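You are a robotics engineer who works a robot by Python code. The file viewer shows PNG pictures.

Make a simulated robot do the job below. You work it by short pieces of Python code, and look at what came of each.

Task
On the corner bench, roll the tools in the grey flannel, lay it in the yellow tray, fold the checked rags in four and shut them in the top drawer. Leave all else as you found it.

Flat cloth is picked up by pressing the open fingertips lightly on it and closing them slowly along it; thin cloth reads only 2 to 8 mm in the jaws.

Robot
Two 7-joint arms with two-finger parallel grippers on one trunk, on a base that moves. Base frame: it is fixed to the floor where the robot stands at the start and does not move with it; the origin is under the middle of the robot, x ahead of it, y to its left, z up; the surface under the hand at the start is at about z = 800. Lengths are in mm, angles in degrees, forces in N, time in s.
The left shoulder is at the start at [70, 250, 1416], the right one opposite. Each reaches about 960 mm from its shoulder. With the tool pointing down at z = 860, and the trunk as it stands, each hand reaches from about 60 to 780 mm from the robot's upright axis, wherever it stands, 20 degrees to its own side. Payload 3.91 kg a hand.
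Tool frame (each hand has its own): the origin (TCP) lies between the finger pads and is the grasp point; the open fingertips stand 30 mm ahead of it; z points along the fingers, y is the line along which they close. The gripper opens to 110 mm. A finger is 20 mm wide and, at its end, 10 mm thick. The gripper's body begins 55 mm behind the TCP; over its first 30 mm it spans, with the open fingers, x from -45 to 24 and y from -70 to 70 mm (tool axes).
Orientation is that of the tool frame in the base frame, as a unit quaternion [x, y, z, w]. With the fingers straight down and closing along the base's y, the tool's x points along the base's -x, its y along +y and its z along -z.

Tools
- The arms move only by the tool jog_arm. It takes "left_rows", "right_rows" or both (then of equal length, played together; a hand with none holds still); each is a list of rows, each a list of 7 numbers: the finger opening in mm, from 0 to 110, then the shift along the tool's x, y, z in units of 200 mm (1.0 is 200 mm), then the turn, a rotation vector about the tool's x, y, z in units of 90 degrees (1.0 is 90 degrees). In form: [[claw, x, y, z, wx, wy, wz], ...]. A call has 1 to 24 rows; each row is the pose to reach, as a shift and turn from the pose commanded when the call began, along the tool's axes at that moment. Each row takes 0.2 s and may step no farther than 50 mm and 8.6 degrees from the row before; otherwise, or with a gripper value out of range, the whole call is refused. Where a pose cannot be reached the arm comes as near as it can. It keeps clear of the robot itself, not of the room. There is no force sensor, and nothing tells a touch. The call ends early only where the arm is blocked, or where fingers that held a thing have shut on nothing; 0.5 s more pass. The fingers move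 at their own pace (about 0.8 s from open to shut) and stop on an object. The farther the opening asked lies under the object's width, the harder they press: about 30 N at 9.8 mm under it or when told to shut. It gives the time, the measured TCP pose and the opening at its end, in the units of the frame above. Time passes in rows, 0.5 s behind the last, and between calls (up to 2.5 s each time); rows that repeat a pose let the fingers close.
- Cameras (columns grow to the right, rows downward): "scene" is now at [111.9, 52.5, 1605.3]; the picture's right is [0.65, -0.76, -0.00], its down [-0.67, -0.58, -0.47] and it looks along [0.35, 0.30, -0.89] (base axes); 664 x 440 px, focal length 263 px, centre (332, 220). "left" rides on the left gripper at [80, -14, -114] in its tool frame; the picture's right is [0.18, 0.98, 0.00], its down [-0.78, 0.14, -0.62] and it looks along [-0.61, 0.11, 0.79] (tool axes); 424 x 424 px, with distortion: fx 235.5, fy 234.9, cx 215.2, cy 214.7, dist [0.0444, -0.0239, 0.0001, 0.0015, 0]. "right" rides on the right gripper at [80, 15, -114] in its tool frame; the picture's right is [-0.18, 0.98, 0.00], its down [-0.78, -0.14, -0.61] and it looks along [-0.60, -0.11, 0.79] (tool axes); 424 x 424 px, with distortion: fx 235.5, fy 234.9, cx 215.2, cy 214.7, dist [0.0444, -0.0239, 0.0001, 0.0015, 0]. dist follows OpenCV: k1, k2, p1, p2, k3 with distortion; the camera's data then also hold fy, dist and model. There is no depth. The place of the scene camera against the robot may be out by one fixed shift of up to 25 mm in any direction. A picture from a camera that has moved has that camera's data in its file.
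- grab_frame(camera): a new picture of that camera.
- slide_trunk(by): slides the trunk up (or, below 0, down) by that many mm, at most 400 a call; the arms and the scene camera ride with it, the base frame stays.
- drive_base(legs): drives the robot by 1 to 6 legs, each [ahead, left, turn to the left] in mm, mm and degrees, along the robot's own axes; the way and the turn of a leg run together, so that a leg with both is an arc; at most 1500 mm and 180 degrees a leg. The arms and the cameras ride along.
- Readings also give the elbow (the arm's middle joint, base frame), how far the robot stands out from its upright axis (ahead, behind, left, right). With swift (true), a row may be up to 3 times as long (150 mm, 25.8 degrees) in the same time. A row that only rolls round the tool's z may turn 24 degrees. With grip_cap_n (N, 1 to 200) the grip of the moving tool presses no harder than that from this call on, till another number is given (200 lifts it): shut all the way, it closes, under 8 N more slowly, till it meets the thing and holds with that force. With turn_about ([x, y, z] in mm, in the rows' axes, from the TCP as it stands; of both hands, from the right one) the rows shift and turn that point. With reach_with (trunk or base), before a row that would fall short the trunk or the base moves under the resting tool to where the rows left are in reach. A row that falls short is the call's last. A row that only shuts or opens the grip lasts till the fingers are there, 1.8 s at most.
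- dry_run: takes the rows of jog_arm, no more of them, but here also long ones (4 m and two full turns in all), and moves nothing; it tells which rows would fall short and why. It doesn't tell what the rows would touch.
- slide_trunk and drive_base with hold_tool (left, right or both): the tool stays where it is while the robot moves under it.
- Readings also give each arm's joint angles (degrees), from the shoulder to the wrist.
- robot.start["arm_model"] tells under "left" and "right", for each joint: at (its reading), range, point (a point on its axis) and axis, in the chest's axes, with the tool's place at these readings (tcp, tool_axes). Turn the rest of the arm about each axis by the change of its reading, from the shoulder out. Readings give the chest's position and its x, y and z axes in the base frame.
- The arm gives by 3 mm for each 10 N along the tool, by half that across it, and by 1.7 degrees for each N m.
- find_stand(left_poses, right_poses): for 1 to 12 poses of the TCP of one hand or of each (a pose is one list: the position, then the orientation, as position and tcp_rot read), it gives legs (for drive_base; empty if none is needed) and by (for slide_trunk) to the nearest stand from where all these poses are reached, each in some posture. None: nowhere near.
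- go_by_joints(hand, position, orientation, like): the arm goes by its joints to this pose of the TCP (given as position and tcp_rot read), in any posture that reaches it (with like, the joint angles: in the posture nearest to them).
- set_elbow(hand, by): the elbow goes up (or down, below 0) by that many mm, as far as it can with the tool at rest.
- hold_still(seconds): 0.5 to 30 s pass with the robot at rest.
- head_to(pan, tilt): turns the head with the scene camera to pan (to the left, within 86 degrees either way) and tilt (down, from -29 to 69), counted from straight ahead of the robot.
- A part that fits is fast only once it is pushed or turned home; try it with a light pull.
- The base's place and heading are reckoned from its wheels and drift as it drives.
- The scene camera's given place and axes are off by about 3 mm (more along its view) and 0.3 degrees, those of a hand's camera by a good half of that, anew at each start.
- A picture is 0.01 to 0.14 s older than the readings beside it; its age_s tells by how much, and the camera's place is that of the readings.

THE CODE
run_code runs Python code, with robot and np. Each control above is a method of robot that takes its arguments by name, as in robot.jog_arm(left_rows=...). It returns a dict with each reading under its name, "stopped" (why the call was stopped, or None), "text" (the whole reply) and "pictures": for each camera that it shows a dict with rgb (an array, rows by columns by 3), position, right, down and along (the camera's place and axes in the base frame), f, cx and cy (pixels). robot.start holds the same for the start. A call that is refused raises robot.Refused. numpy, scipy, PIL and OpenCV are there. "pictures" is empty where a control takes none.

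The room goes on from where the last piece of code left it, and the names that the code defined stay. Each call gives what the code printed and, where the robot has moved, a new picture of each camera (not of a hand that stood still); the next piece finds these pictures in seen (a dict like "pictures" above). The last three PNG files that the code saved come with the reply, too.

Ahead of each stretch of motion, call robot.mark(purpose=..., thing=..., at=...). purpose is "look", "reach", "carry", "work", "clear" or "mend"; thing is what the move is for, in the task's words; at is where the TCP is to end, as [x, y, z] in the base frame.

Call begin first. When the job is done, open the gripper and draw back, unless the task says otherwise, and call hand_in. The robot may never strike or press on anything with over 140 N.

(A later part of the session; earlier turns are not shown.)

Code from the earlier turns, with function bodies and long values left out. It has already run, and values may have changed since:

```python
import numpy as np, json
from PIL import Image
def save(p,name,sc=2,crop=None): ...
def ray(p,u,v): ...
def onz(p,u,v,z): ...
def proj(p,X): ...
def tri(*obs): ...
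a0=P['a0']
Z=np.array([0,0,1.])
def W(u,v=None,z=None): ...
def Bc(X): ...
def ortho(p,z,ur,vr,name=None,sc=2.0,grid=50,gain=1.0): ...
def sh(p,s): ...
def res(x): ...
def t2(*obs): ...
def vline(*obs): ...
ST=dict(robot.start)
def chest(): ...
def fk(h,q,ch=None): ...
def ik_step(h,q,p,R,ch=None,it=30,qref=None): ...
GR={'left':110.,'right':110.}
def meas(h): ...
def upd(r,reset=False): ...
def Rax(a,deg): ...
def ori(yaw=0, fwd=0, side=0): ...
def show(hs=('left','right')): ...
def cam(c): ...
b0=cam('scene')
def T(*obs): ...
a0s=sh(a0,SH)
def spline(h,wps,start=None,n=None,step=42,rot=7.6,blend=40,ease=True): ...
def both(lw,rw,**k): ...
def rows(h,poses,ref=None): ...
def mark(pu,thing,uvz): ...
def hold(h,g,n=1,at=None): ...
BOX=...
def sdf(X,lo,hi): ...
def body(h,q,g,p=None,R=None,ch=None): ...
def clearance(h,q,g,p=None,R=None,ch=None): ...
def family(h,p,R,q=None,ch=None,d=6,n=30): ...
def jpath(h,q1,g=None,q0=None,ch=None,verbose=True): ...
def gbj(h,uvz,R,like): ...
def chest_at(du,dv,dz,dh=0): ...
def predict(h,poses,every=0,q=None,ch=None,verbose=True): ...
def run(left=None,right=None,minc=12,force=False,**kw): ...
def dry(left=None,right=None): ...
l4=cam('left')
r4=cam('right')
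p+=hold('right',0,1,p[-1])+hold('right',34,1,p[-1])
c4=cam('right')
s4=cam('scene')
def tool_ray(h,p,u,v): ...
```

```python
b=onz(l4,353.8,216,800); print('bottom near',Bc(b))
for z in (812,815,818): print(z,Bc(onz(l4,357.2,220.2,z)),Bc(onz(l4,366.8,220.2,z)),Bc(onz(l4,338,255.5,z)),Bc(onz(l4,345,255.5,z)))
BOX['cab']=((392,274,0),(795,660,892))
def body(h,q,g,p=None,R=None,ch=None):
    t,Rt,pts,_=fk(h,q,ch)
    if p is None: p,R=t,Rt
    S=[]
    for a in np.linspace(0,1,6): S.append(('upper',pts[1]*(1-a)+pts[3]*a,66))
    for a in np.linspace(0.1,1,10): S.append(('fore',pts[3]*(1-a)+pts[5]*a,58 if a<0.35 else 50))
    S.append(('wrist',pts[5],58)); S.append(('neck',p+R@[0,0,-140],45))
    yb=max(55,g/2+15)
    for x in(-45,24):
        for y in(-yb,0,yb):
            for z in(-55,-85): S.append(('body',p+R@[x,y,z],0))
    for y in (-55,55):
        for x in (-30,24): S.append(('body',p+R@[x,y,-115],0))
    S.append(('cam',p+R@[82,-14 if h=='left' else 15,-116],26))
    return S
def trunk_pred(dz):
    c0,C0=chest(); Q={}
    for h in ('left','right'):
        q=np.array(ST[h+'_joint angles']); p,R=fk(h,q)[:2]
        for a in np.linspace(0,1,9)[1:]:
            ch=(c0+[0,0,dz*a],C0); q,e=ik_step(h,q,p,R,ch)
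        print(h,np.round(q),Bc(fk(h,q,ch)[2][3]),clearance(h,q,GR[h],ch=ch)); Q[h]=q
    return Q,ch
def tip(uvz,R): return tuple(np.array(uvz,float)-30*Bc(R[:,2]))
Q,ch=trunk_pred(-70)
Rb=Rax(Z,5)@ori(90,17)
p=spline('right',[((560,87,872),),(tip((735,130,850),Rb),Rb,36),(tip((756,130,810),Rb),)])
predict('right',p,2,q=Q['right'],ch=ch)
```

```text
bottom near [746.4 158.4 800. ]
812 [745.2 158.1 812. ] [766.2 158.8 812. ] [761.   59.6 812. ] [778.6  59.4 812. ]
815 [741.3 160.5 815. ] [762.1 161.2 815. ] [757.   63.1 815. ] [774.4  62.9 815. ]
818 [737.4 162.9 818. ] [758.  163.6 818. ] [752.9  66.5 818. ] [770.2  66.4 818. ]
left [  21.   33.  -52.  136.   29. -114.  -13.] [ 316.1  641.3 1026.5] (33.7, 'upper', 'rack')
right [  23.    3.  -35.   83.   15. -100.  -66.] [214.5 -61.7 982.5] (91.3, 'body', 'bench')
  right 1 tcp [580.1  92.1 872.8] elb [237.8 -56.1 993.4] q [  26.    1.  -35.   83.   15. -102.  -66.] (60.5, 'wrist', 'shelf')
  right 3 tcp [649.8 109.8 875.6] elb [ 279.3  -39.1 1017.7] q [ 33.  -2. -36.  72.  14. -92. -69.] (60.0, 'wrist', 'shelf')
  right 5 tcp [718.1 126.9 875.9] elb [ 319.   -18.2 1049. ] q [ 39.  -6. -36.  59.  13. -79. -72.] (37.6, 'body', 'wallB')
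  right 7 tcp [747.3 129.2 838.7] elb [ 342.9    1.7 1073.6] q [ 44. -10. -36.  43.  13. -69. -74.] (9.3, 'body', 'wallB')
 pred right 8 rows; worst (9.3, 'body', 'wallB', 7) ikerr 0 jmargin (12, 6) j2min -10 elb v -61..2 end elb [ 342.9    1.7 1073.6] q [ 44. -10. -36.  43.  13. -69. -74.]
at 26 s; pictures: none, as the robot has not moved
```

```python
pl=spline('left',[((425,200,965),ori(-90,10),50)])
pr=spline('right',[((558,86,872),None,34)],step=25)
mark('clear','brown brush',(558,86,872))
run(left=pl,right=pr)
c0,C0=chest(); q=np.array(ST['right_joint angles']); pp,RR=fk('right',q)[:2]
ch=(c0+[0,0,-65],C0); q,e=ik_step('right',q,pp,RR,ch); print(np.round(q),clearance('left',ST['left_joint angles'],50,ch=ch))
Rb=Rax(Z,5)@ori(90,16)
for q2 in family('right',pp,RR,q=q,ch=ch,d=5,n=8):
    p=spline('right',[(tip((735,130,850),Rb),Rb,34),(tip((756,130,807),Rb),)])
    print(Bc(fk('right',q2,ch)[2][3])); predict('right',p,q=q2,ch=ch)
```

```text
pred left 4 rows; worst (51.7, 'wrist', 'shelf', 3) ikerr 0 jmargin (9, 6) j2min 17 elb v 544..631 end elb [ 299.6  544.4 1053.4] q [  19.   17.  -59.  115.   17. -106.  -16.]
 pred right 2 rows; worst (61.2, 'wrist', 'shelf', 1) ikerr 0 jmargin (20, 6) j2min 2 elb v -57..-56 end elb [ 213.2  -57.2 1051.4] q [ 22.   2. -36.  78.  15. -95. -67.]
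dry: every row is in reach
left tcp [424.6 198.5 965.1] err [-0.4 -1.5  0.1] w 51.8 elb [ 300.4  544.5 1052.9] q [  19.    17.3  -58.8  115.1   16.3 -106.   -15.8]
right tcp [558.7  84.6 871.5] err [ 0.7 -1.4 -0.5] w 33.9 elb [ 213.1  -56.6 1052.1] q [ 22.5   2.3 -36.   77.7  14.8 -94.7 -66.6]
chest [  33.7  238.2 1415.1] t 28.0 stopped None
[  24.    3.  -35.   86.   16. -104.  -65.] (67.4, 'upper', 'cab')
[ 297.6 -182.3 1079.1]
 pred right 7 rows; worst (7.6, 'body', 'wallB', 6) ikerr 0 jmargin (20, 2) j2min -3 elb v -172..-43 end elb [ 378.   -43.5 1121.8] q [ 54.  -3. -69.  40.  42. -62. -62.]
[ 287.  -172.1 1064.2]
 pred right 7 rows; worst (7.6, 'body', 'wallB', 6) ikerr 0 jmargin (19, 2) j2min -4 elb v -162..-39 end elb [ 373.7  -39.  1115.4] q [ 53.  -4. -65.  40.  38. -63. -63.]
[ 276.6 -160.3 1050.2]
 pred right 7 rows; worst (7.6, 'body', 'wallB', 6) ikerr 0 jmargin (18, 2) j2min -5 elb v -150..-34 end elb [ 369.6  -34.1 1109.4] q [ 51.  -5. -61.  40.  35. -64. -65.]
[ 266.5 -147.1 1037.2]
 pred right 7 rows; worst (7.6, 'body', 'wallB', 6) ikerr 0 jmargin (17, 2) j2min -6 elb v -138..-29 end elb [ 365.5  -28.6 1103.9] q [ 50.  -6. -56.  40.  31. -65. -66.]
[ 256.7 -132.5 1025.3]
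 pred right 7 rows; worst (7.6, 'body', 'wallB', 6) ikerr 0 jmargin (17, 2) j2min -6 elb v -124..-23 end elb [ 361.5  -22.6 1098.9] q [ 49.  -6. -52.  40.  28. -65. -68.]
[ 247.4 -116.7 1014.7]
 pred right 7 rows; worst (7.6, 'body', 'wallB', 6) ikerr 0 jmargin (16, 2) j2min -7 elb v -109..-16 end elb [ 357.7  -16.2 1094.3] q [ 48.  -7. -48.  40.  24. -66. -69.]
[ 238.6  -99.7 1005.4]
 pred right 7 rows; worst (7.6, 'body', 'wallB', 6) ikerr 0 jmargin (15, 2) j2min -8 elb v -92..-9 end elb [ 354.1   -9.3 1090.2] q [ 47.  -8. -44.  40.  21. -67. -71.]
[230.4 -81.8 997.6]
 pred right 7 rows; worst (7.6, 'body', 'wallB', 6) ikerr 0 jmargin (14, 2) j2min -9 elb v -75..-2 end elb [ 350.6   -2.1 1086.7] q [ 46.  -9. -40.  40.  17. -67. -72.]
[222.8 -63.  991.2]
 pred right 7 rows; worst (7.6, 'body', 'wallB', 6) ikerr 0 jmargin (12, 2) j2min -11 elb v -57..5 end elb [ 347.4    5.5 1083.7] q [ 45. -11. -36.  40.  14. -68. -74.]
[216.  -43.5 986.3]
 pred right 7 rows; worst (7.6, 'body', 'wallB', 6) ikerr 0 jmargin (11, 2) j2min -12 elb v -39..13 end elb [ 344.4   13.4 1081.3] q [ 44. -12. -32.  40.  10. -68. -76.]
[210.  -23.5 983. ]
 pred right 7 rows; worst (7.6, 'body', 'wallB', 6) ikerr 0 jmargin (10, 2) j2min -13 elb v -19..22 end elb [ 341.6   21.5 1079.5] q [ 43. -13. -28.  40.   7. -68. -77.]
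[204.7  -3.  981.3]
 pred right 7 rows; worst (7.6, 'body', 'wallB', 6) ikerr 0 jmargin (9, 2) j2min -14 elb v 0..30 end elb [ 339.    29.9 1078.2] q [ 43. -14. -24.  40.   3. -68. -79.]
[200.3  17.8 981.1]
 pred right 7 rows; worst (7.6, 'body', 'wallB', 6) ikerr 0 jmargin (7, 2) j2min -16 elb v 20..38 end elb [ 336.8   38.4 1077.6] q [ 42. -16. -20.  40.  -1. -68. -81.]
[196.7  38.7 982.6]
 pred right 7 rows; worst (7.6, 'body', 'wallB', 6) ikerr 0 jmargin (6, 2) j2min -17 elb v 41..47 end elb [ 334.8   47.  1077.6] q [ 41. -17. -16.  40.  -4. -68. -83.]
[194.1  59.7 985.6]
 pred right 7 rows; worst (7.6, 'body', 'wallB', 6) ikerr 0 jmargin (4, 2) j2min -19 elb v 56..61 end elb [ 333.2   55.6 1078.3] q [ 41. -19. -12.  40.  -8. -68. -84.]
[192.3  80.6 990.3]
 pred right 7 rows; worst (7.6, 'body', 'wallB', 6) ikerr 0 jmargin (3, 2) j2min -20 elb v 64..81 end elb [ 331.9   64.1 1079.5] q [ 41. -20.  -7.  40. -11. -68. -86.]
[191.6 101.3 996.5]
 pred right 7 rows; worst (7.6, 'body', 'wallB', 6) ikerr 0 jmargin (1, 2) j2min -22 elb v 73..101 end elb [ 330.9   72.5 1081.3] q [ 41. -21.  -3.  40. -15. -68. -88.]
at 28 s; pictures: scene, right, left
```

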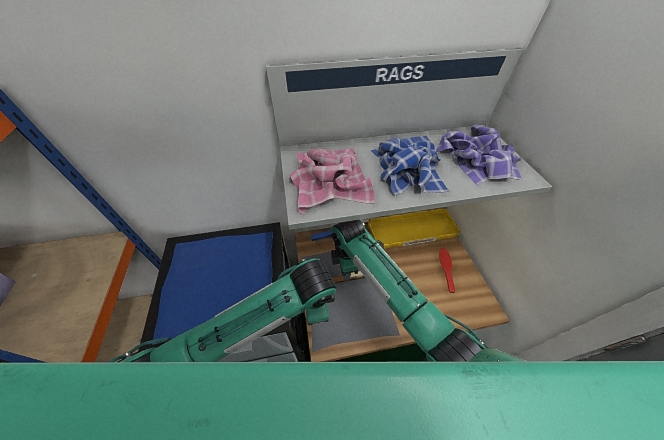

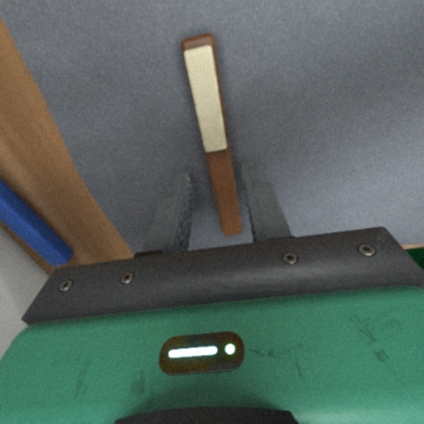

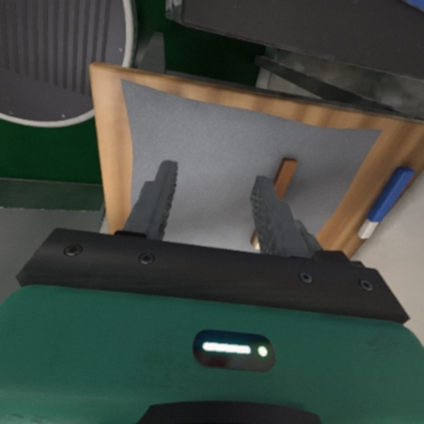

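```python
l5=cam('left'); r5=cam('right')
mark('reach','blue brush',tip((735,130,850),Rb))
upd(robot.slide_trunk(by=-65,hold_tool='right'),True); show()
p=spline('right',[(tip((738,130,848),Rb),Rb,34)])
run(right=p,force=True)
r6=cam('right'); l6=cam('left'); save(r6,'r.png',2); ortho(r6,812,(660,820),(0,240),'o1.png',4,grid=20); ortho(r6,800,(660,820),(0,240),'o2.png',4,grid=20)
```

```text
left tcp [424.7 199.5 900.5] err [0. 0. 0.] w 51.8 elb [299.8 545.9 988. ] q [  18.9   17.4  -58.7  115.2   16.2 -105.9  -15.9]
right tcp [558.6  84.9 872.3] err [0. 0. 0.] w 33.9 elb [222.4 -60.7 991.9] q [  23.9    2.4  -34.7   86.    15.7 -104.2  -65.5]
chest [  33.4  238.1 1350.3] t 29.6 stopped None
 pred right 6 rows; worst (25.6, 'body', 'wallB', 5) ikerr 0 jmargin (13, 6) j2min -8 elb v -57..-11 end elb [ 329.2  -11.3 1063.9] q [ 41.  -8. -36.  54.  13. -77. -72.]
dry: every row is in reach
right tcp [729.4 129.3 876.5] err [-0.4  0.  -0.3] w 33.9 elb [ 329.8  -11.1 1065. ] q [ 41.4  -7.4 -36.8  54.4  13.5 -77.4 -71.7]
chest [  34.4  238.5 1350.4] t 31.3 stopped None
at 31 s; pictures: scene, right, left, r.png, o1.png, o2.png
```

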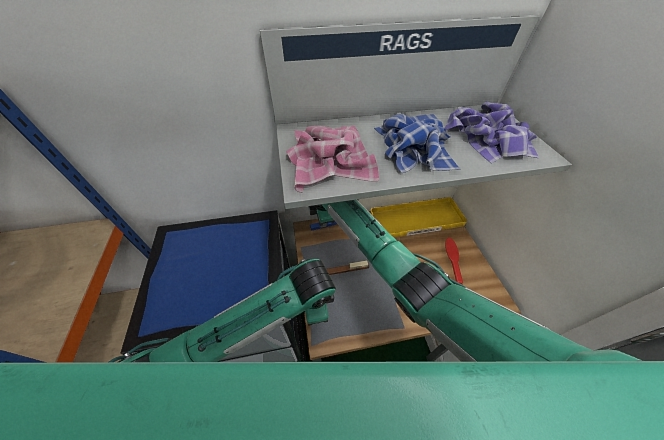

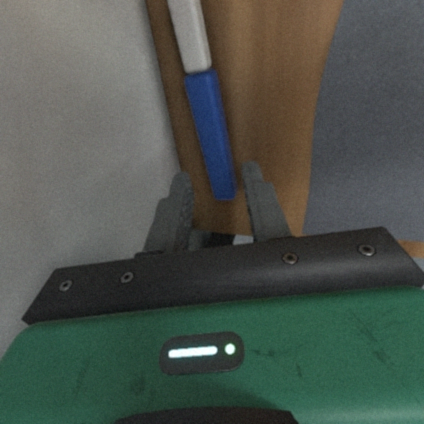

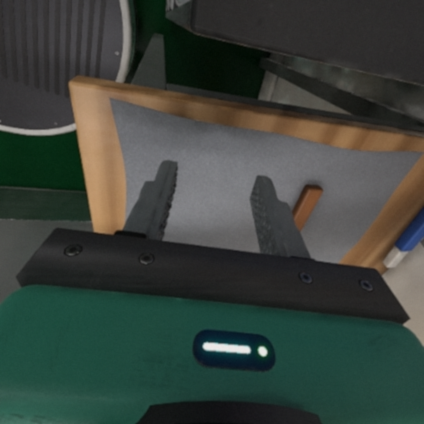

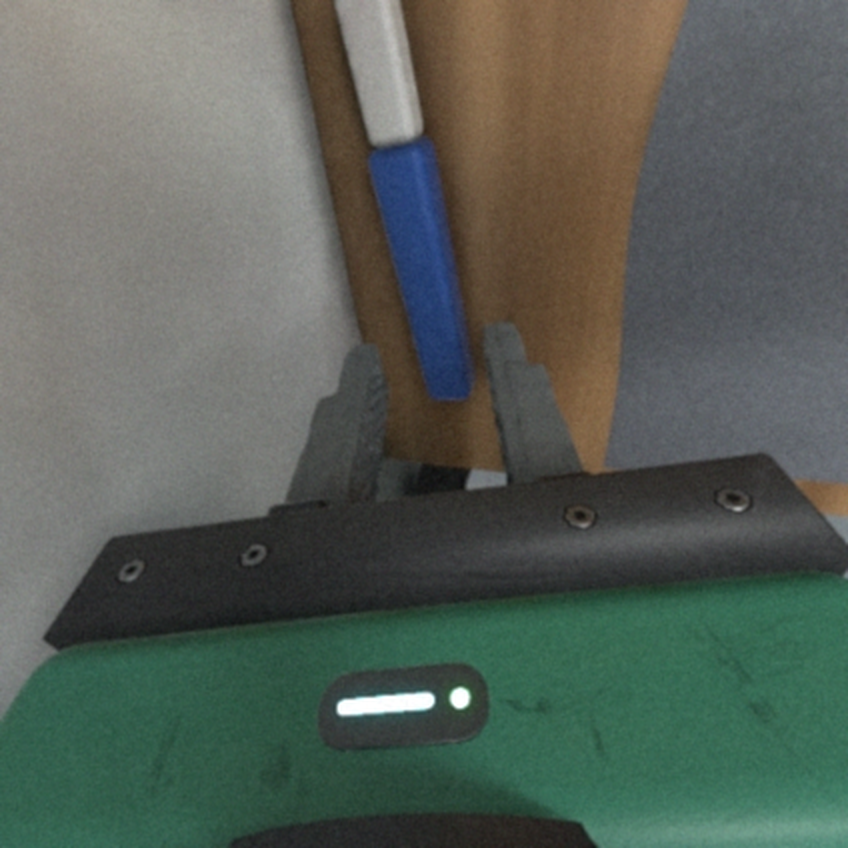

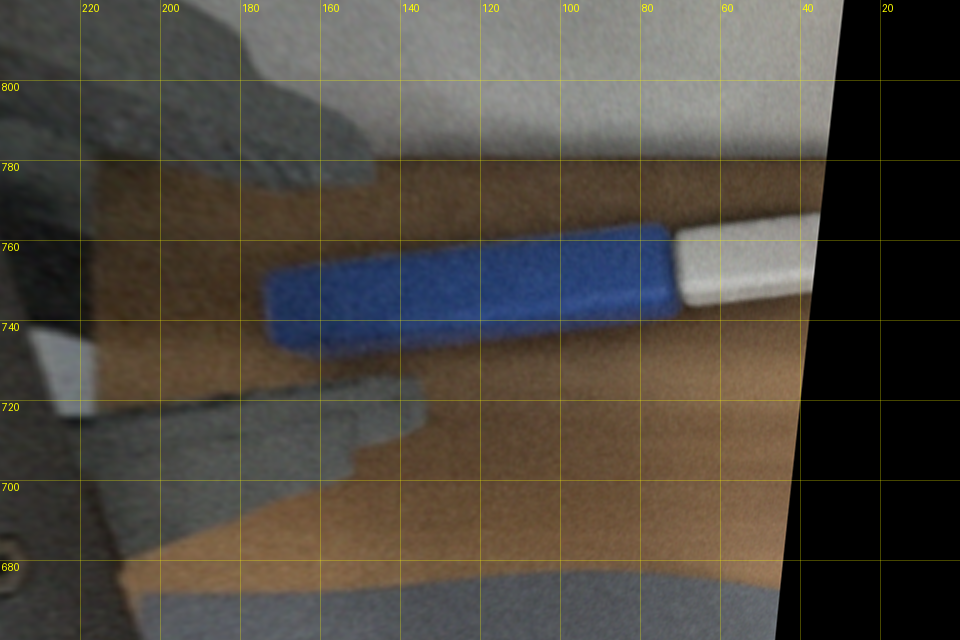

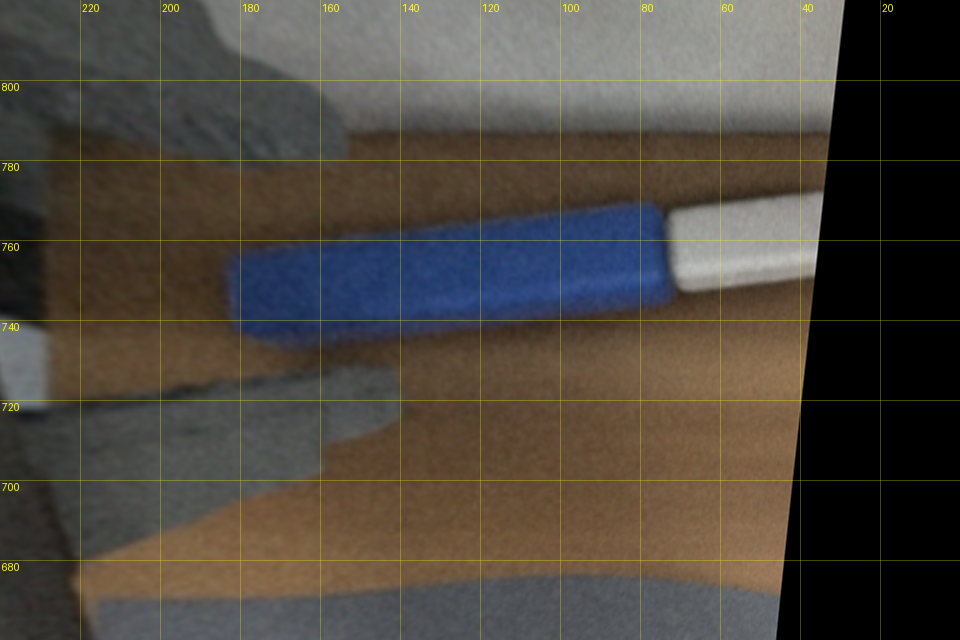

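```python
BOX['wallB']=((788,-2000,0),(1500,2000,3000))
Rb=Rax(Z,6)@ori(90,17)
mark('reach','blue brush',tip((748,130,805),Rb))
p=spline('right',[(tip((745,130,822),Rb),Rb,32),(tip((748,130,807),Rb),)],step=18)
p+=[(W(tip((748,130,805),Rb)),Rb,22.)]; p+=hold('right',0,1,p[-1])
run(right=p,force=True,minc=3)
r7=cam('right'); save(r7,'r.png',2)
```

```text
pred right 6 rows; worst (9.9, 'body', 'wallB', 3) ikerr 0 jmargin (14, 2) j2min -9 elb v -12..-2 end elb [ 336.6   -2.4 1071. ] q [ 42.  -9. -37.  45.  14. -68. -74.]
dry: every row is in reach
right tcp [739.3 129.8 834.3] err [-0.   0.7  0.6] w 21.8 elb [ 336.2   -0.3 1071.9] q [ 42.6  -9.1 -37.2  44.4  13.6 -68.3 -73.9]
chest [  34.   238.6 1350.4] t 32.9 stopped None
at 33 s; pictures: scene, right, r.png
```

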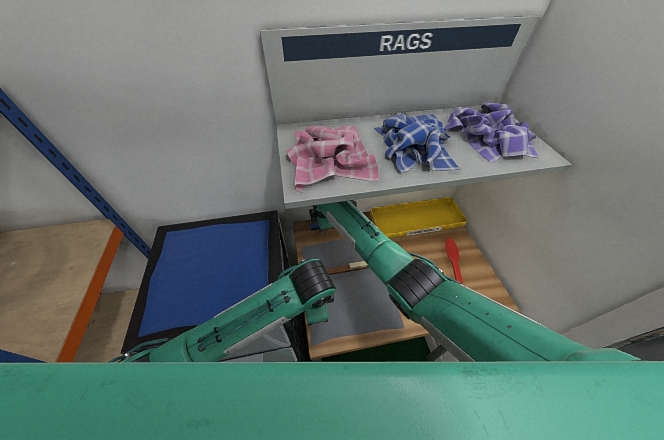

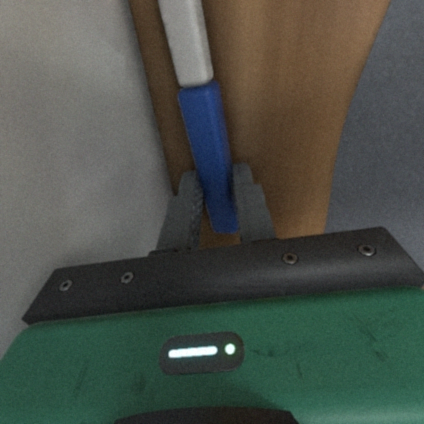

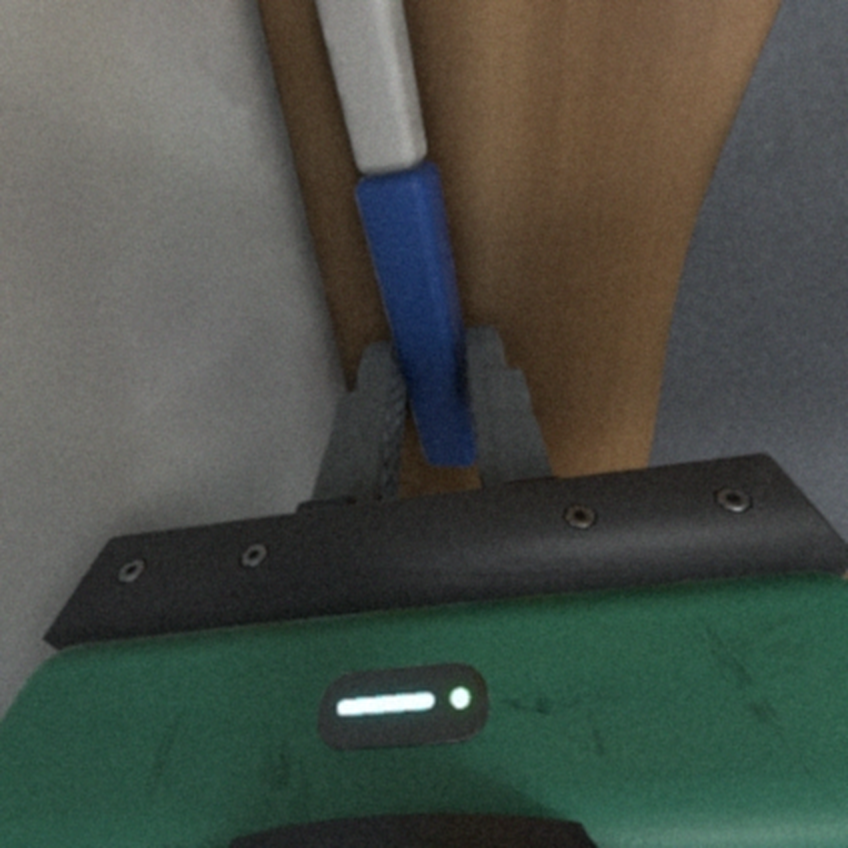

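```python
mark('carry','blue brush to the flannel',(578,114,842))
p=spline('right',[((728,128,866),),((585,115,868),ori(90)),((578,114,842),)],step=34,blend=25)
p+=hold('right',0,1,p[-1])
run(right=p,force=True,minc=3)
r7=cam('right'); l7=cam('left'); save(r7,'r.png',2); save(l7,'l.png',4,(230,130,424,300))
```

```text
pred right 9 rows; worst (15.6, 'body', 'wallB', 0) ikerr 0 jmargin (15, 6) j2min -8 elb v -40..-9 end elb [240.2 -40.5 998.5] q [ 26.  -1. -37.  77.  15. -99. -65.]
dry: every row is in reach
right tcp [577.9 114.4 841.6] err [-0.1  0.4 -0.4] w 19.2 elb [238.4 -36.1 998.3] q [ 25.7  -1.3 -36.4  77.   14.  -98.3 -65. ]
chest [  33.9  238.3 1350.6] t 35.7 stopped None
at 36 s; pictures: scene, right, r.png, l.png
```

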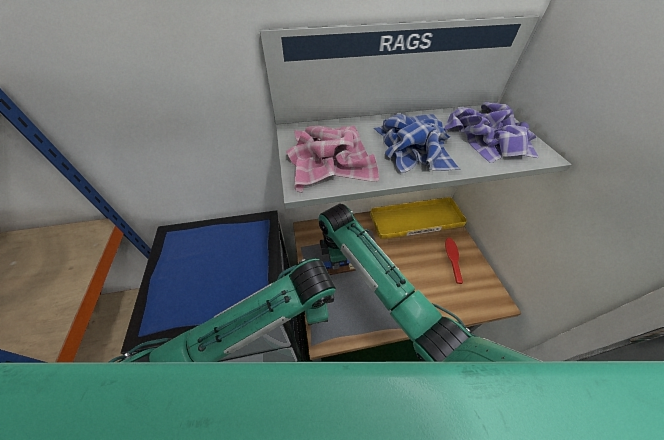

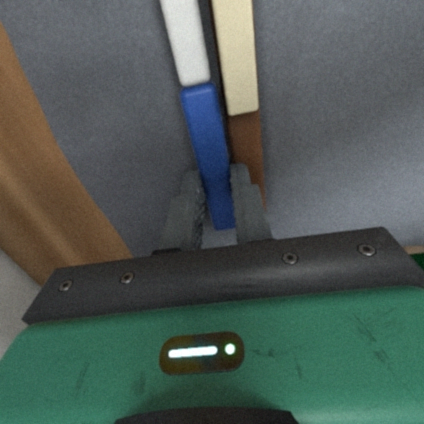

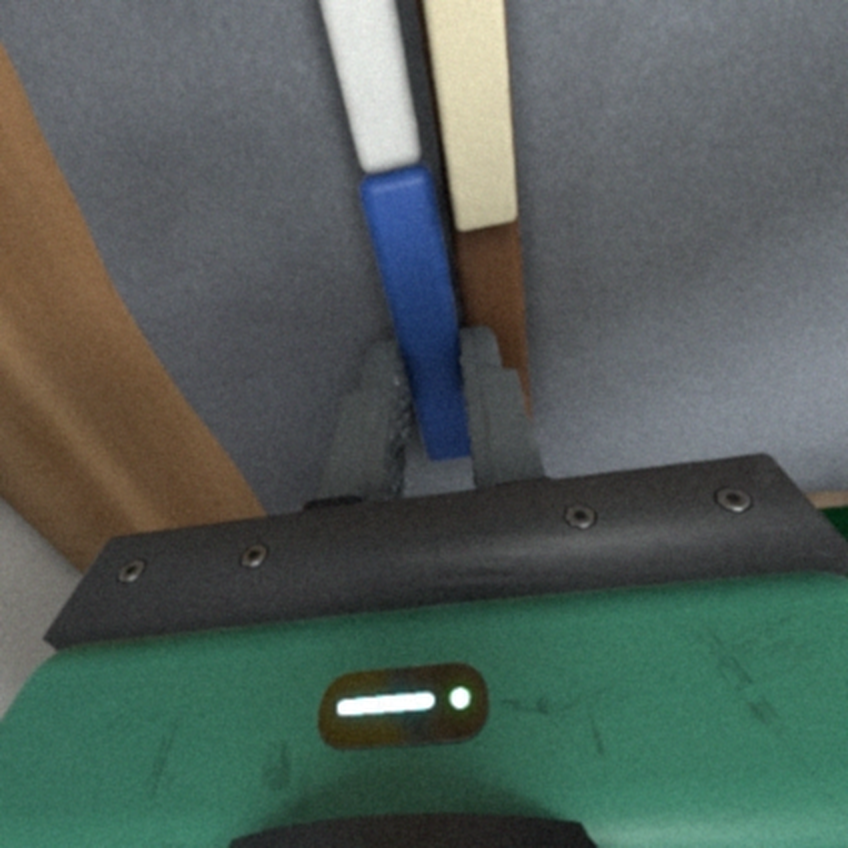

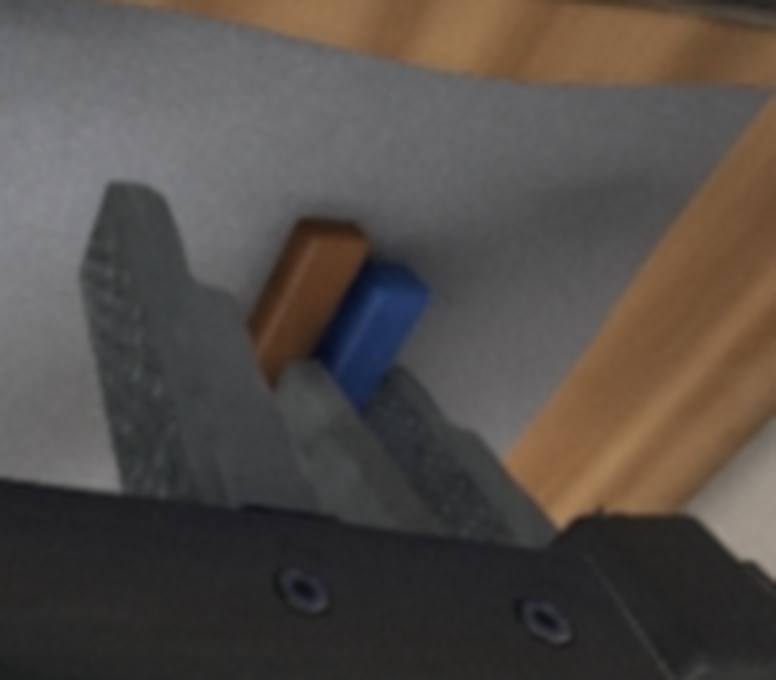

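```python
mark('reach','red spatula',(512,-274,880))
p=hold('right',34,1)
p+=spline('right',[((575,110,880),None,40),((512,-274,880),ori(-16),48)],start=p[-1],step=44,blend=30)
predict('right',p,3)
```

```text
right 2 tcp [571.8  90.6 880. ] elb [234.3 -49.3 996.1] q [  25.    0.  -33.   84.   14. -105.  -61.] (53.0, 'wrist', 'shelf')
  right 5 tcp [558.5   9.3 880. ] elb [204.9 -71.7 984.6] q [  21.    4.  -24.   89.   12. -107.  -49.] (53.0, 'wrist', 'shelf')
  right 8 tcp [545.1 -72.  880. ] elb [184.3 -87.5 978.9] q [  19.    6.  -13.   91.   10. -108.  -37.] (53.0, 'wrist', 'shelf')
  right 11 tcp [ 531.8 -153.4  880. ] elb [ 175.  -100.1  978.1] q [  17.    8.   -3.   91.    8. -108.  -26.] (53.0, 'wrist', 'shelf')
  right 14 tcp [ 518.4 -234.7  880. ] elb [ 177.6 -114.1  982.2] q [  18.    9.    8.   88.    6. -107.  -14.] (53.0, 'wrist', 'shelf')
 pred right 17 rows; worst (48.7, 'body', 'wallR', 16) ikerr 0 jmargin (7, 6) j2min -1 elb v -123..-38 end elb [ 182.7 -122.6  986.2] q [  20.   10.   12.   85.    5. -106.   -9.]
at 36 s; pictures: none, as the robot has not moved
```

```python
run(right=p)
r8=cam('right'); l8=cam('left'); s8=cam('scene'); save(r8,'r.png',2); ortho(r8,806,(420,640),(-360,-200),'o1.png',4,grid=20); save(l8,'l.png',4,(230,130,424,300))
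```

```text
pred right 17 rows; worst (48.7, 'body', 'wallR', 16) ikerr 0 jmargin (7, 6) j2min -1 elb v -123..-38 end elb [ 182.7 -122.6  986.2] q [  20.   10.   12.   85.    5. -106.   -9.]
dry: every row is in reach
right tcp [ 512.  -273.8  879.5] err [-0.   0.2 -0.5] w 47.0 elb [ 182.2 -121.1  986. ] q [  19.5    9.9   12.2   85.3    5.3 -106.4   -8.5]
chest [  33.1  237.  1350. ] t 39.8 stopped None
at 40 s; pictures: scene, right, r.png, o1.png, l.png
```

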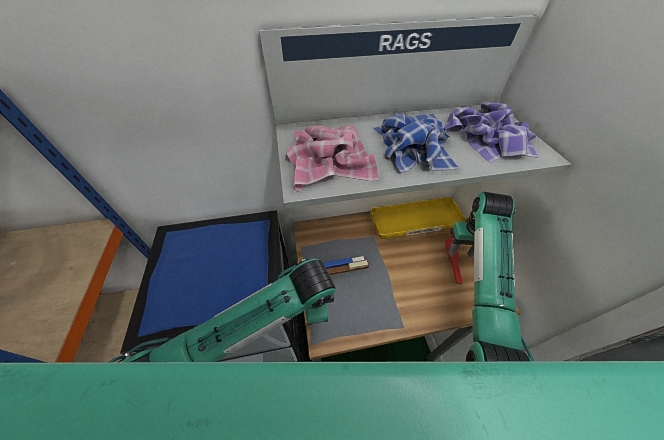

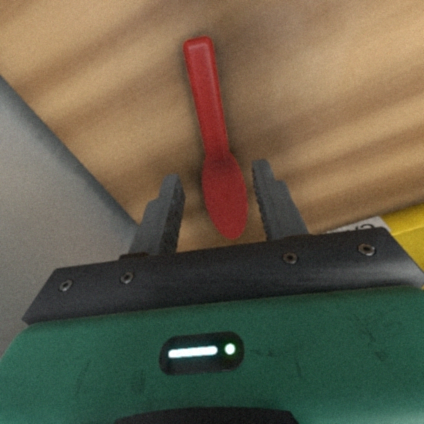

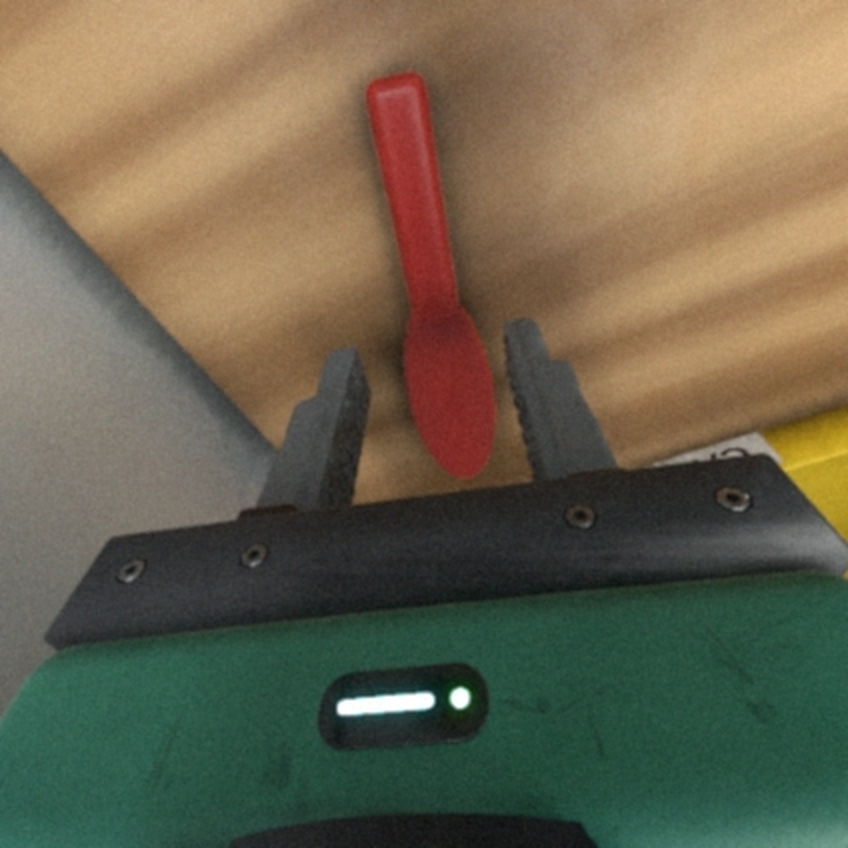

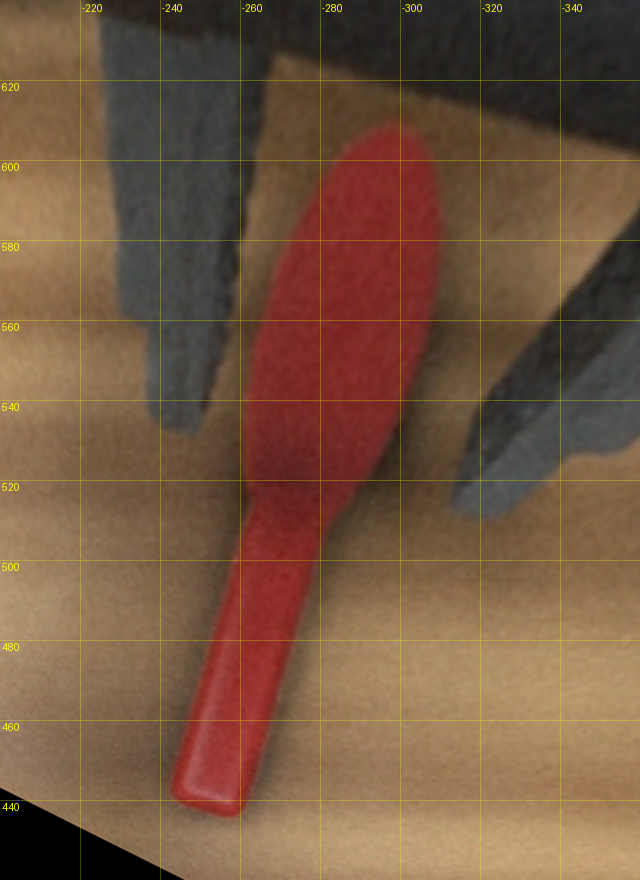

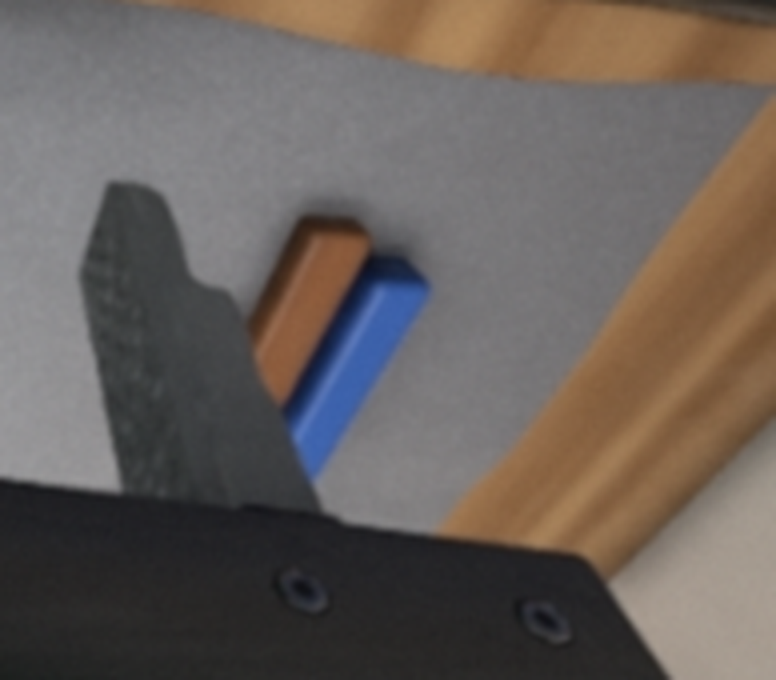

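```python
Rr=ori(-15.5)
mark('reach','red spatula',(496,-267.5,833))
p=spline('right',[((497,-268,855),Rr,40),((496,-267.5,833),)],step=24,blend=15)
p+=hold('right',0,1,p[-1])
run(right=p)
assert 14<ST['right_gripper_width']<22
mark('carry','red spatula to the flannel',(577,64,853))
p=spline('right',[((499,-262,876),),((574,52,876),ori(90)),((577,64,853),)],step=40,blend=20)
run(right=p)
r8=cam('right'); l8=cam('left'); save(r8,'r.png',2); save(l8,'l.png',4,(230,130,424,300))
```

```text
pred right 5 rows; worst (50.9, 'body', 'wallR', 0) ikerr 0 jmargin (9, 6) j2min 9 elb v -121..-114 end elb [ 159.6 -114.   975.5] q [  16.    9.   12.   83.    5. -101.   -9.]
dry: every row is in reach
right tcp [ 495.4 -267.8  832.6] err [-0.6 -0.3 -0.4] w 18.9 elb [ 158.2 -112.5  976.2] q [  15.6    9.3   12.4   83.3    5.8 -100.3   -9.2]
chest [  32.9  237.2 1350. ] t 42.1 stopped None
 pred right 17 rows; worst (58.4, 'body', 'wallR', 0) ikerr 0 jmargin (8, 6) j2min 3 elb v -115..-70 end elb [231.2 -70.4 996.3] q [  26.    3.  -34.   81.   17. -100.  -68.]
dry: every row is in reach
right tcp [576.4  64.6 852.9] err [-0.6  0.6 -0.1] w 18.9 elb [229.3 -67.9 997. ] q [  25.3    3.2  -33.8   81.    16.4 -100.1  -68. ]
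chest [  33.4  237.9 1351.1] t 46.0 stopped None
at 46 s; pictures: scene, right, r.png, l.png
```

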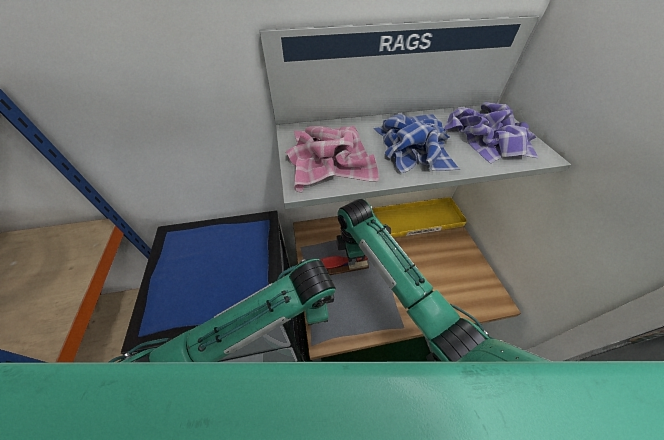

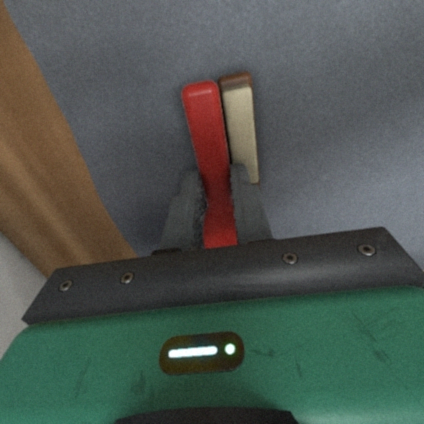

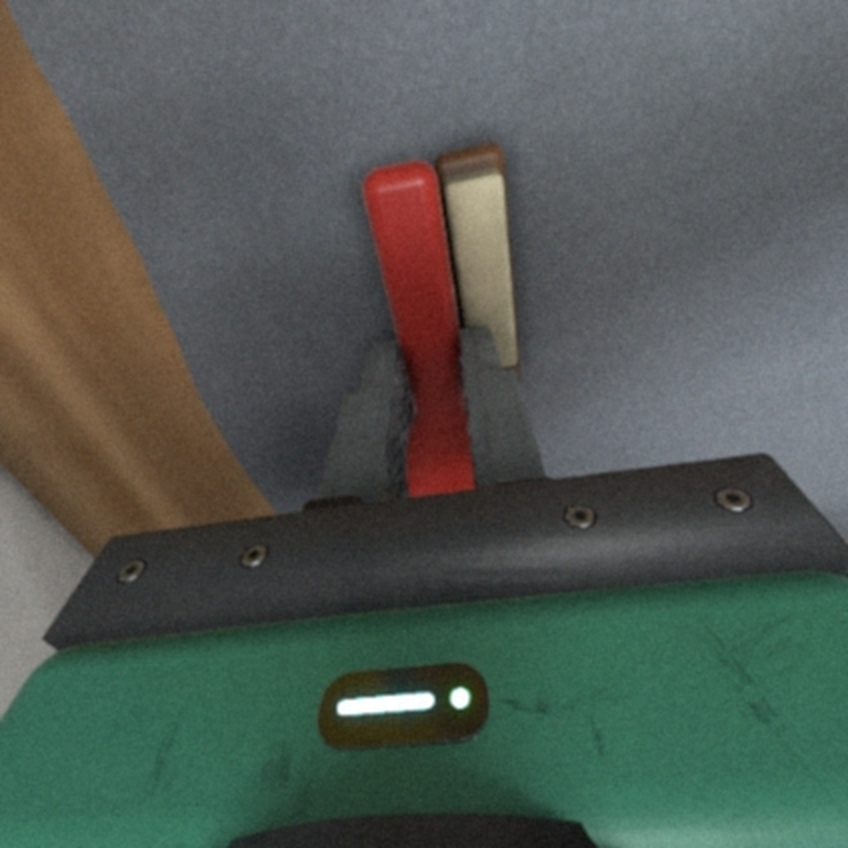

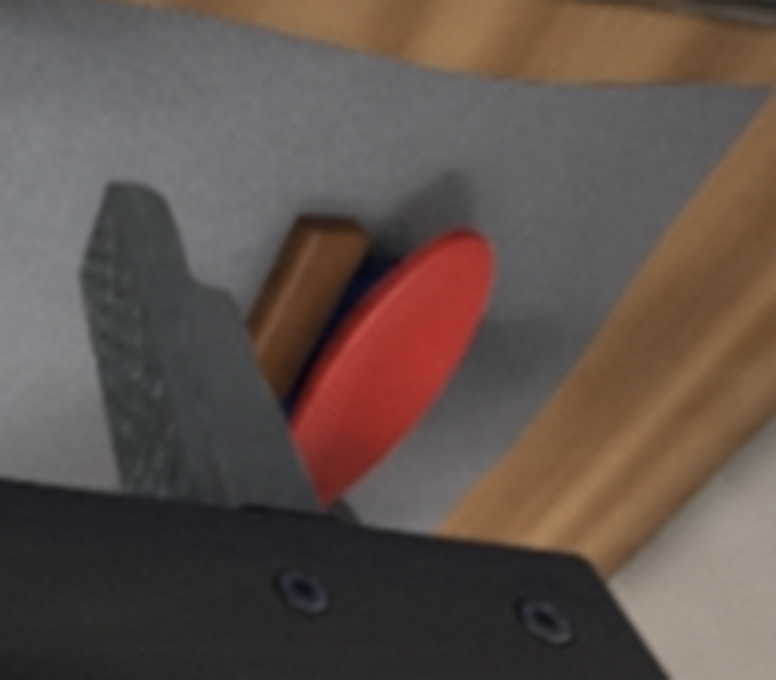

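```python
run(right=hold('right',28,1))
PP=both([((560,185,885),ori(-90,3),36),((664,162,852),ori(-90),32)],[((585,60,880),None,30),((650,22,872),),((666,18,852),None,32)],step=36,blend=25)
predict('left',PP['left'],2); predict('right',PP['right']); dry(**PP)
```

```text
pred right 1 rows; worst (79.8, 'wrist', 'shelf', 0) ikerr 0 jmargin (15, 6) j2min 3 elb v -69..-69 end elb [231.1 -69.1 997.1] q [  26.    3.  -34.   81.   16. -100.  -68.]
dry: every row is in reach
right tcp [576.7  64.9 853.3] err [-0.3  0.9  0.3] w 27.8 elb [230.6 -67.3 997. ] q [  25.4    3.2  -33.8   80.9   16.4 -100.2  -68. ]
chest [  33.5  238.  1351.1] t 46.5 stopped None
  left 1 tcp [480.4 193.6 894.1] elb [326.7 529.7 999.6] q [  23.   16.  -55.  107.   22. -103.  -21.] (48.8, 'wrist', 'shelf')
  left 3 tcp [549.9 185.8 885.7] elb [ 361.5  505.8 1016.1] q [  29.   14.  -51.   94.   28. -101.  -27.] (47.8, 'wrist', 'shelf')
  left 5 tcp [616.3 172.5 867.1] elb [ 393.3  471.5 1036.5] q [ 36.  10. -49.  78.  31. -95. -34.] (66.2, 'wrist', 'shelf')
  left 7 tcp [664. 162. 852.] elb [ 416.7  438.5 1057.7] q [ 41.   5. -49.  64.  33. -90. -40.] (55.7, 'cam', 'cab')
 pred left 8 rows; worst (43.9, 'wrist', 'shelf', 2) ikerr 0 jmargin (10, 6) j2min 5 elb v 439..539 end elb [ 416.7  438.5 1057.7] q [ 41.   5. -49.  64.  33. -90. -40.]
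 pred right 8 rows; worst (55.1, 'wrist', 'shelf', 2) ikerr 0 jmargin (12, 6) j2min 1 elb v -76..-70 end elb [ 302.8  -70.6 1044.6] q [ 38.   1. -31.  60.  19. -93. -75.]
dry: every row is in reach
at 47 s; pictures: scene, right
```

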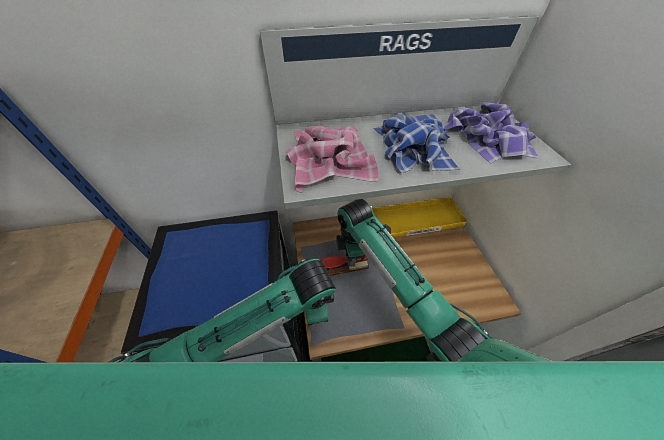

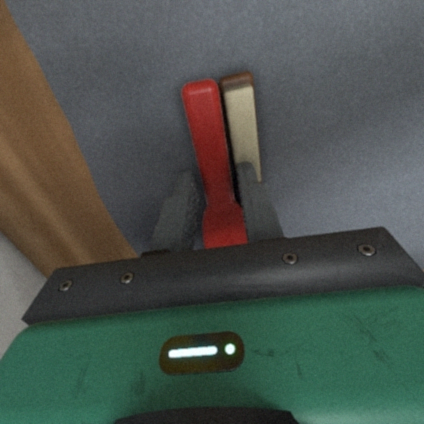

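```python
PP=both([((560,185,885),ori(-90,3),36),((664,162,852),ori(-90),32)],[((577,63,880),None,30),((650,22,874),),((666,18,852),None,32)],step=36,blend=12)
mark('reach','far edge of the grey flannel',(666,18,852))
run(**PP)
r9=cam('right'); l9=cam('left')
ortho(r9,800,(520,740),(-80,120),'o1.png',4,grid=20); ortho(l9,800,(520,740),(60,260),'o2.png',4,grid=20)
```

```text
pred left 8 rows; worst (43.9, 'wrist', 'shelf', 2) ikerr 0 jmargin (10, 6) j2min 5 elb v 439..539 end elb [ 416.7  438.5 1057.7] q [ 41.   5. -49.  64.  33. -90. -40.]
 pred right 8 rows; worst (54.6, 'wrist', 'shelf', 1) ikerr 0 jmargin (11, 6) j2min 1 elb v -76..-70 end elb [ 302.8  -70.6 1044.5] q [ 38.   1. -31.  60.  19. -93. -75.]
dry: every row is in reach
left tcp [664.2 161.  850.9] err [ 0.2 -1.  -1.1] w 33.6 elb [ 416.6  440.6 1057.2] q [ 40.7   5.5 -48.8  64.3  32.6 -90.6 -39.5]
right tcp [666.1  18.3 852.1] err [0.1 0.3 0.1] w 31.0 elb [ 301.9  -70.9 1045.2] q [ 37.6   1.5 -31.6  60.5  19.6 -92.8 -75. ]
chest [  35.3  237.2 1351.1] t 48.6 stopped None
at 49 s; pictures: scene, right, left, o1.png, o2.png
```

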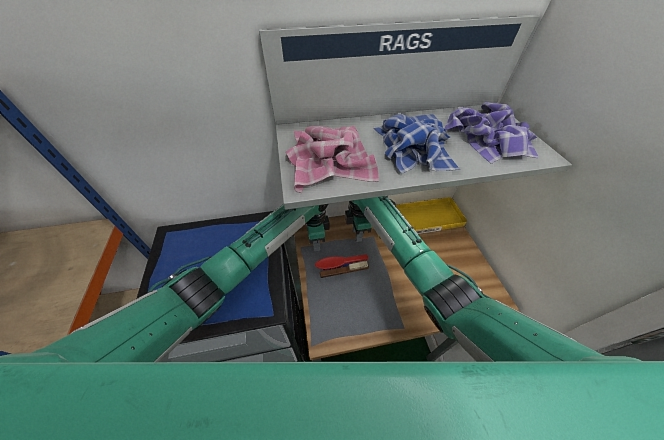

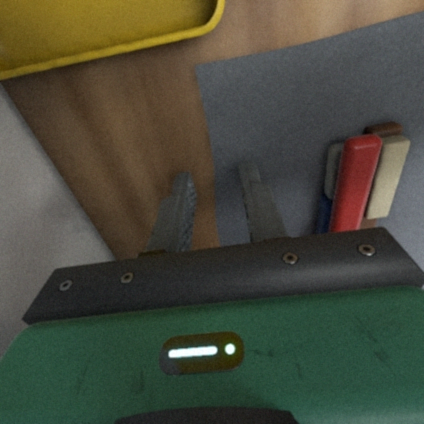

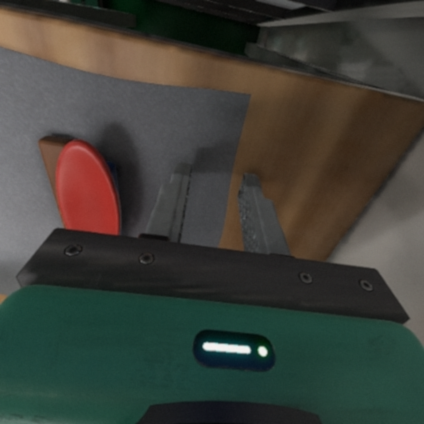

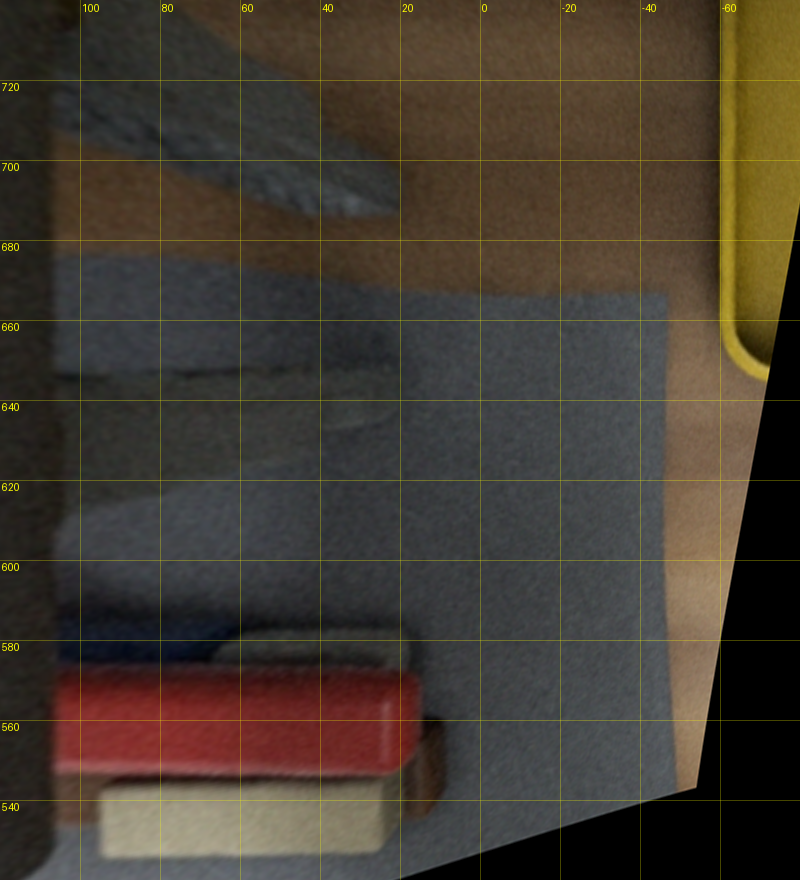

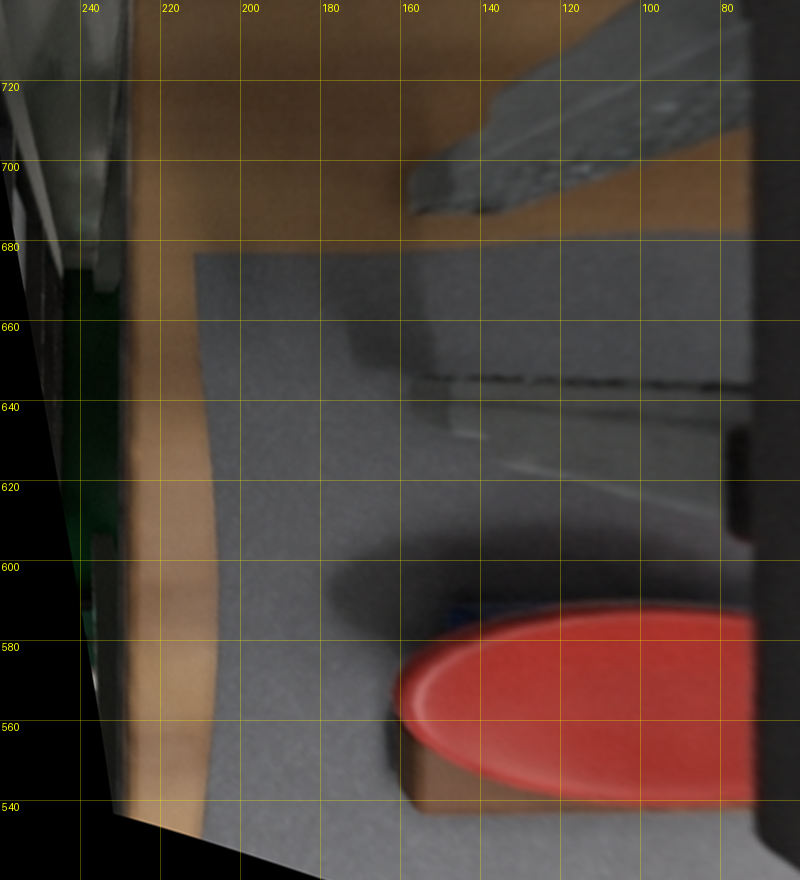

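```python
PP=both([((670,158,836),None,30),((670,158,827),)],[((661,18,836),None,30),((661,18,827),)],step=12,blend=4)
mark('reach','far edge of the grey flannel',(661,18,827))
run(**PP,grip_cap_n=20)
r9=cam('right'); l9=cam('left')
def pair(a,b,name,sc=3,crop=(110,70,330,270)):
    ims=[Image.fromarray(np.asarray(p['rgb']).astype(np.uint8)).crop(crop) for p in (a,b)]
    w,h=ims[0].size; I=Image.new('RGB',(int(2*w*sc),int(h*sc)))
    for i,m in enumerate(ims): I.paste(m.resize((int(w*sc),int(h*sc)),Image.LANCZOS),(int(i*w*sc),0))
    I=Image.fromarray((255*(np.asarray(I)/255.)**0.75).astype(np.uint8)); I.save(name)
pair(l9,r9,'p.png')
```

```text
pred left 4 rows; worst (35.3, 'cam', 'cab', 3) ikerr 0 jmargin (25, 6) j2min 4 elb v 427..437 end elb [ 417.3  427.5 1057.7] q [ 41.   4. -49.  59.  32. -87. -41.]
 pred right 4 rows; worst (68.2, 'wrist', 'wallB', 0) ikerr 0 jmargin (23, 6) j2min 1 elb v -73..-70 end elb [ 298.9  -70.3 1039.6] q [ 37.   1. -32.  58.  19. -90. -75.]
dry: every row is in reach
left tcp [670.  157.2 832.6] err [ 0.  -0.8  5.6] w 31.0 elb [ 418.3  428.1 1060. ] q [ 41.4   3.8 -49.   58.6  32.4 -87.2 -41.2]
right tcp [660.2  19.  829.5] err [-0.8  1.   2.5] w 31.0 elb [ 297.4  -67.9 1041. ] q [ 36.7   1.3 -32.   58.   19.3 -89.6 -75.3]
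chest [  32.4  238.2 1351.4] t 49.7 stopped None
at 50 s; pictures: scene, right, left, p.png
```

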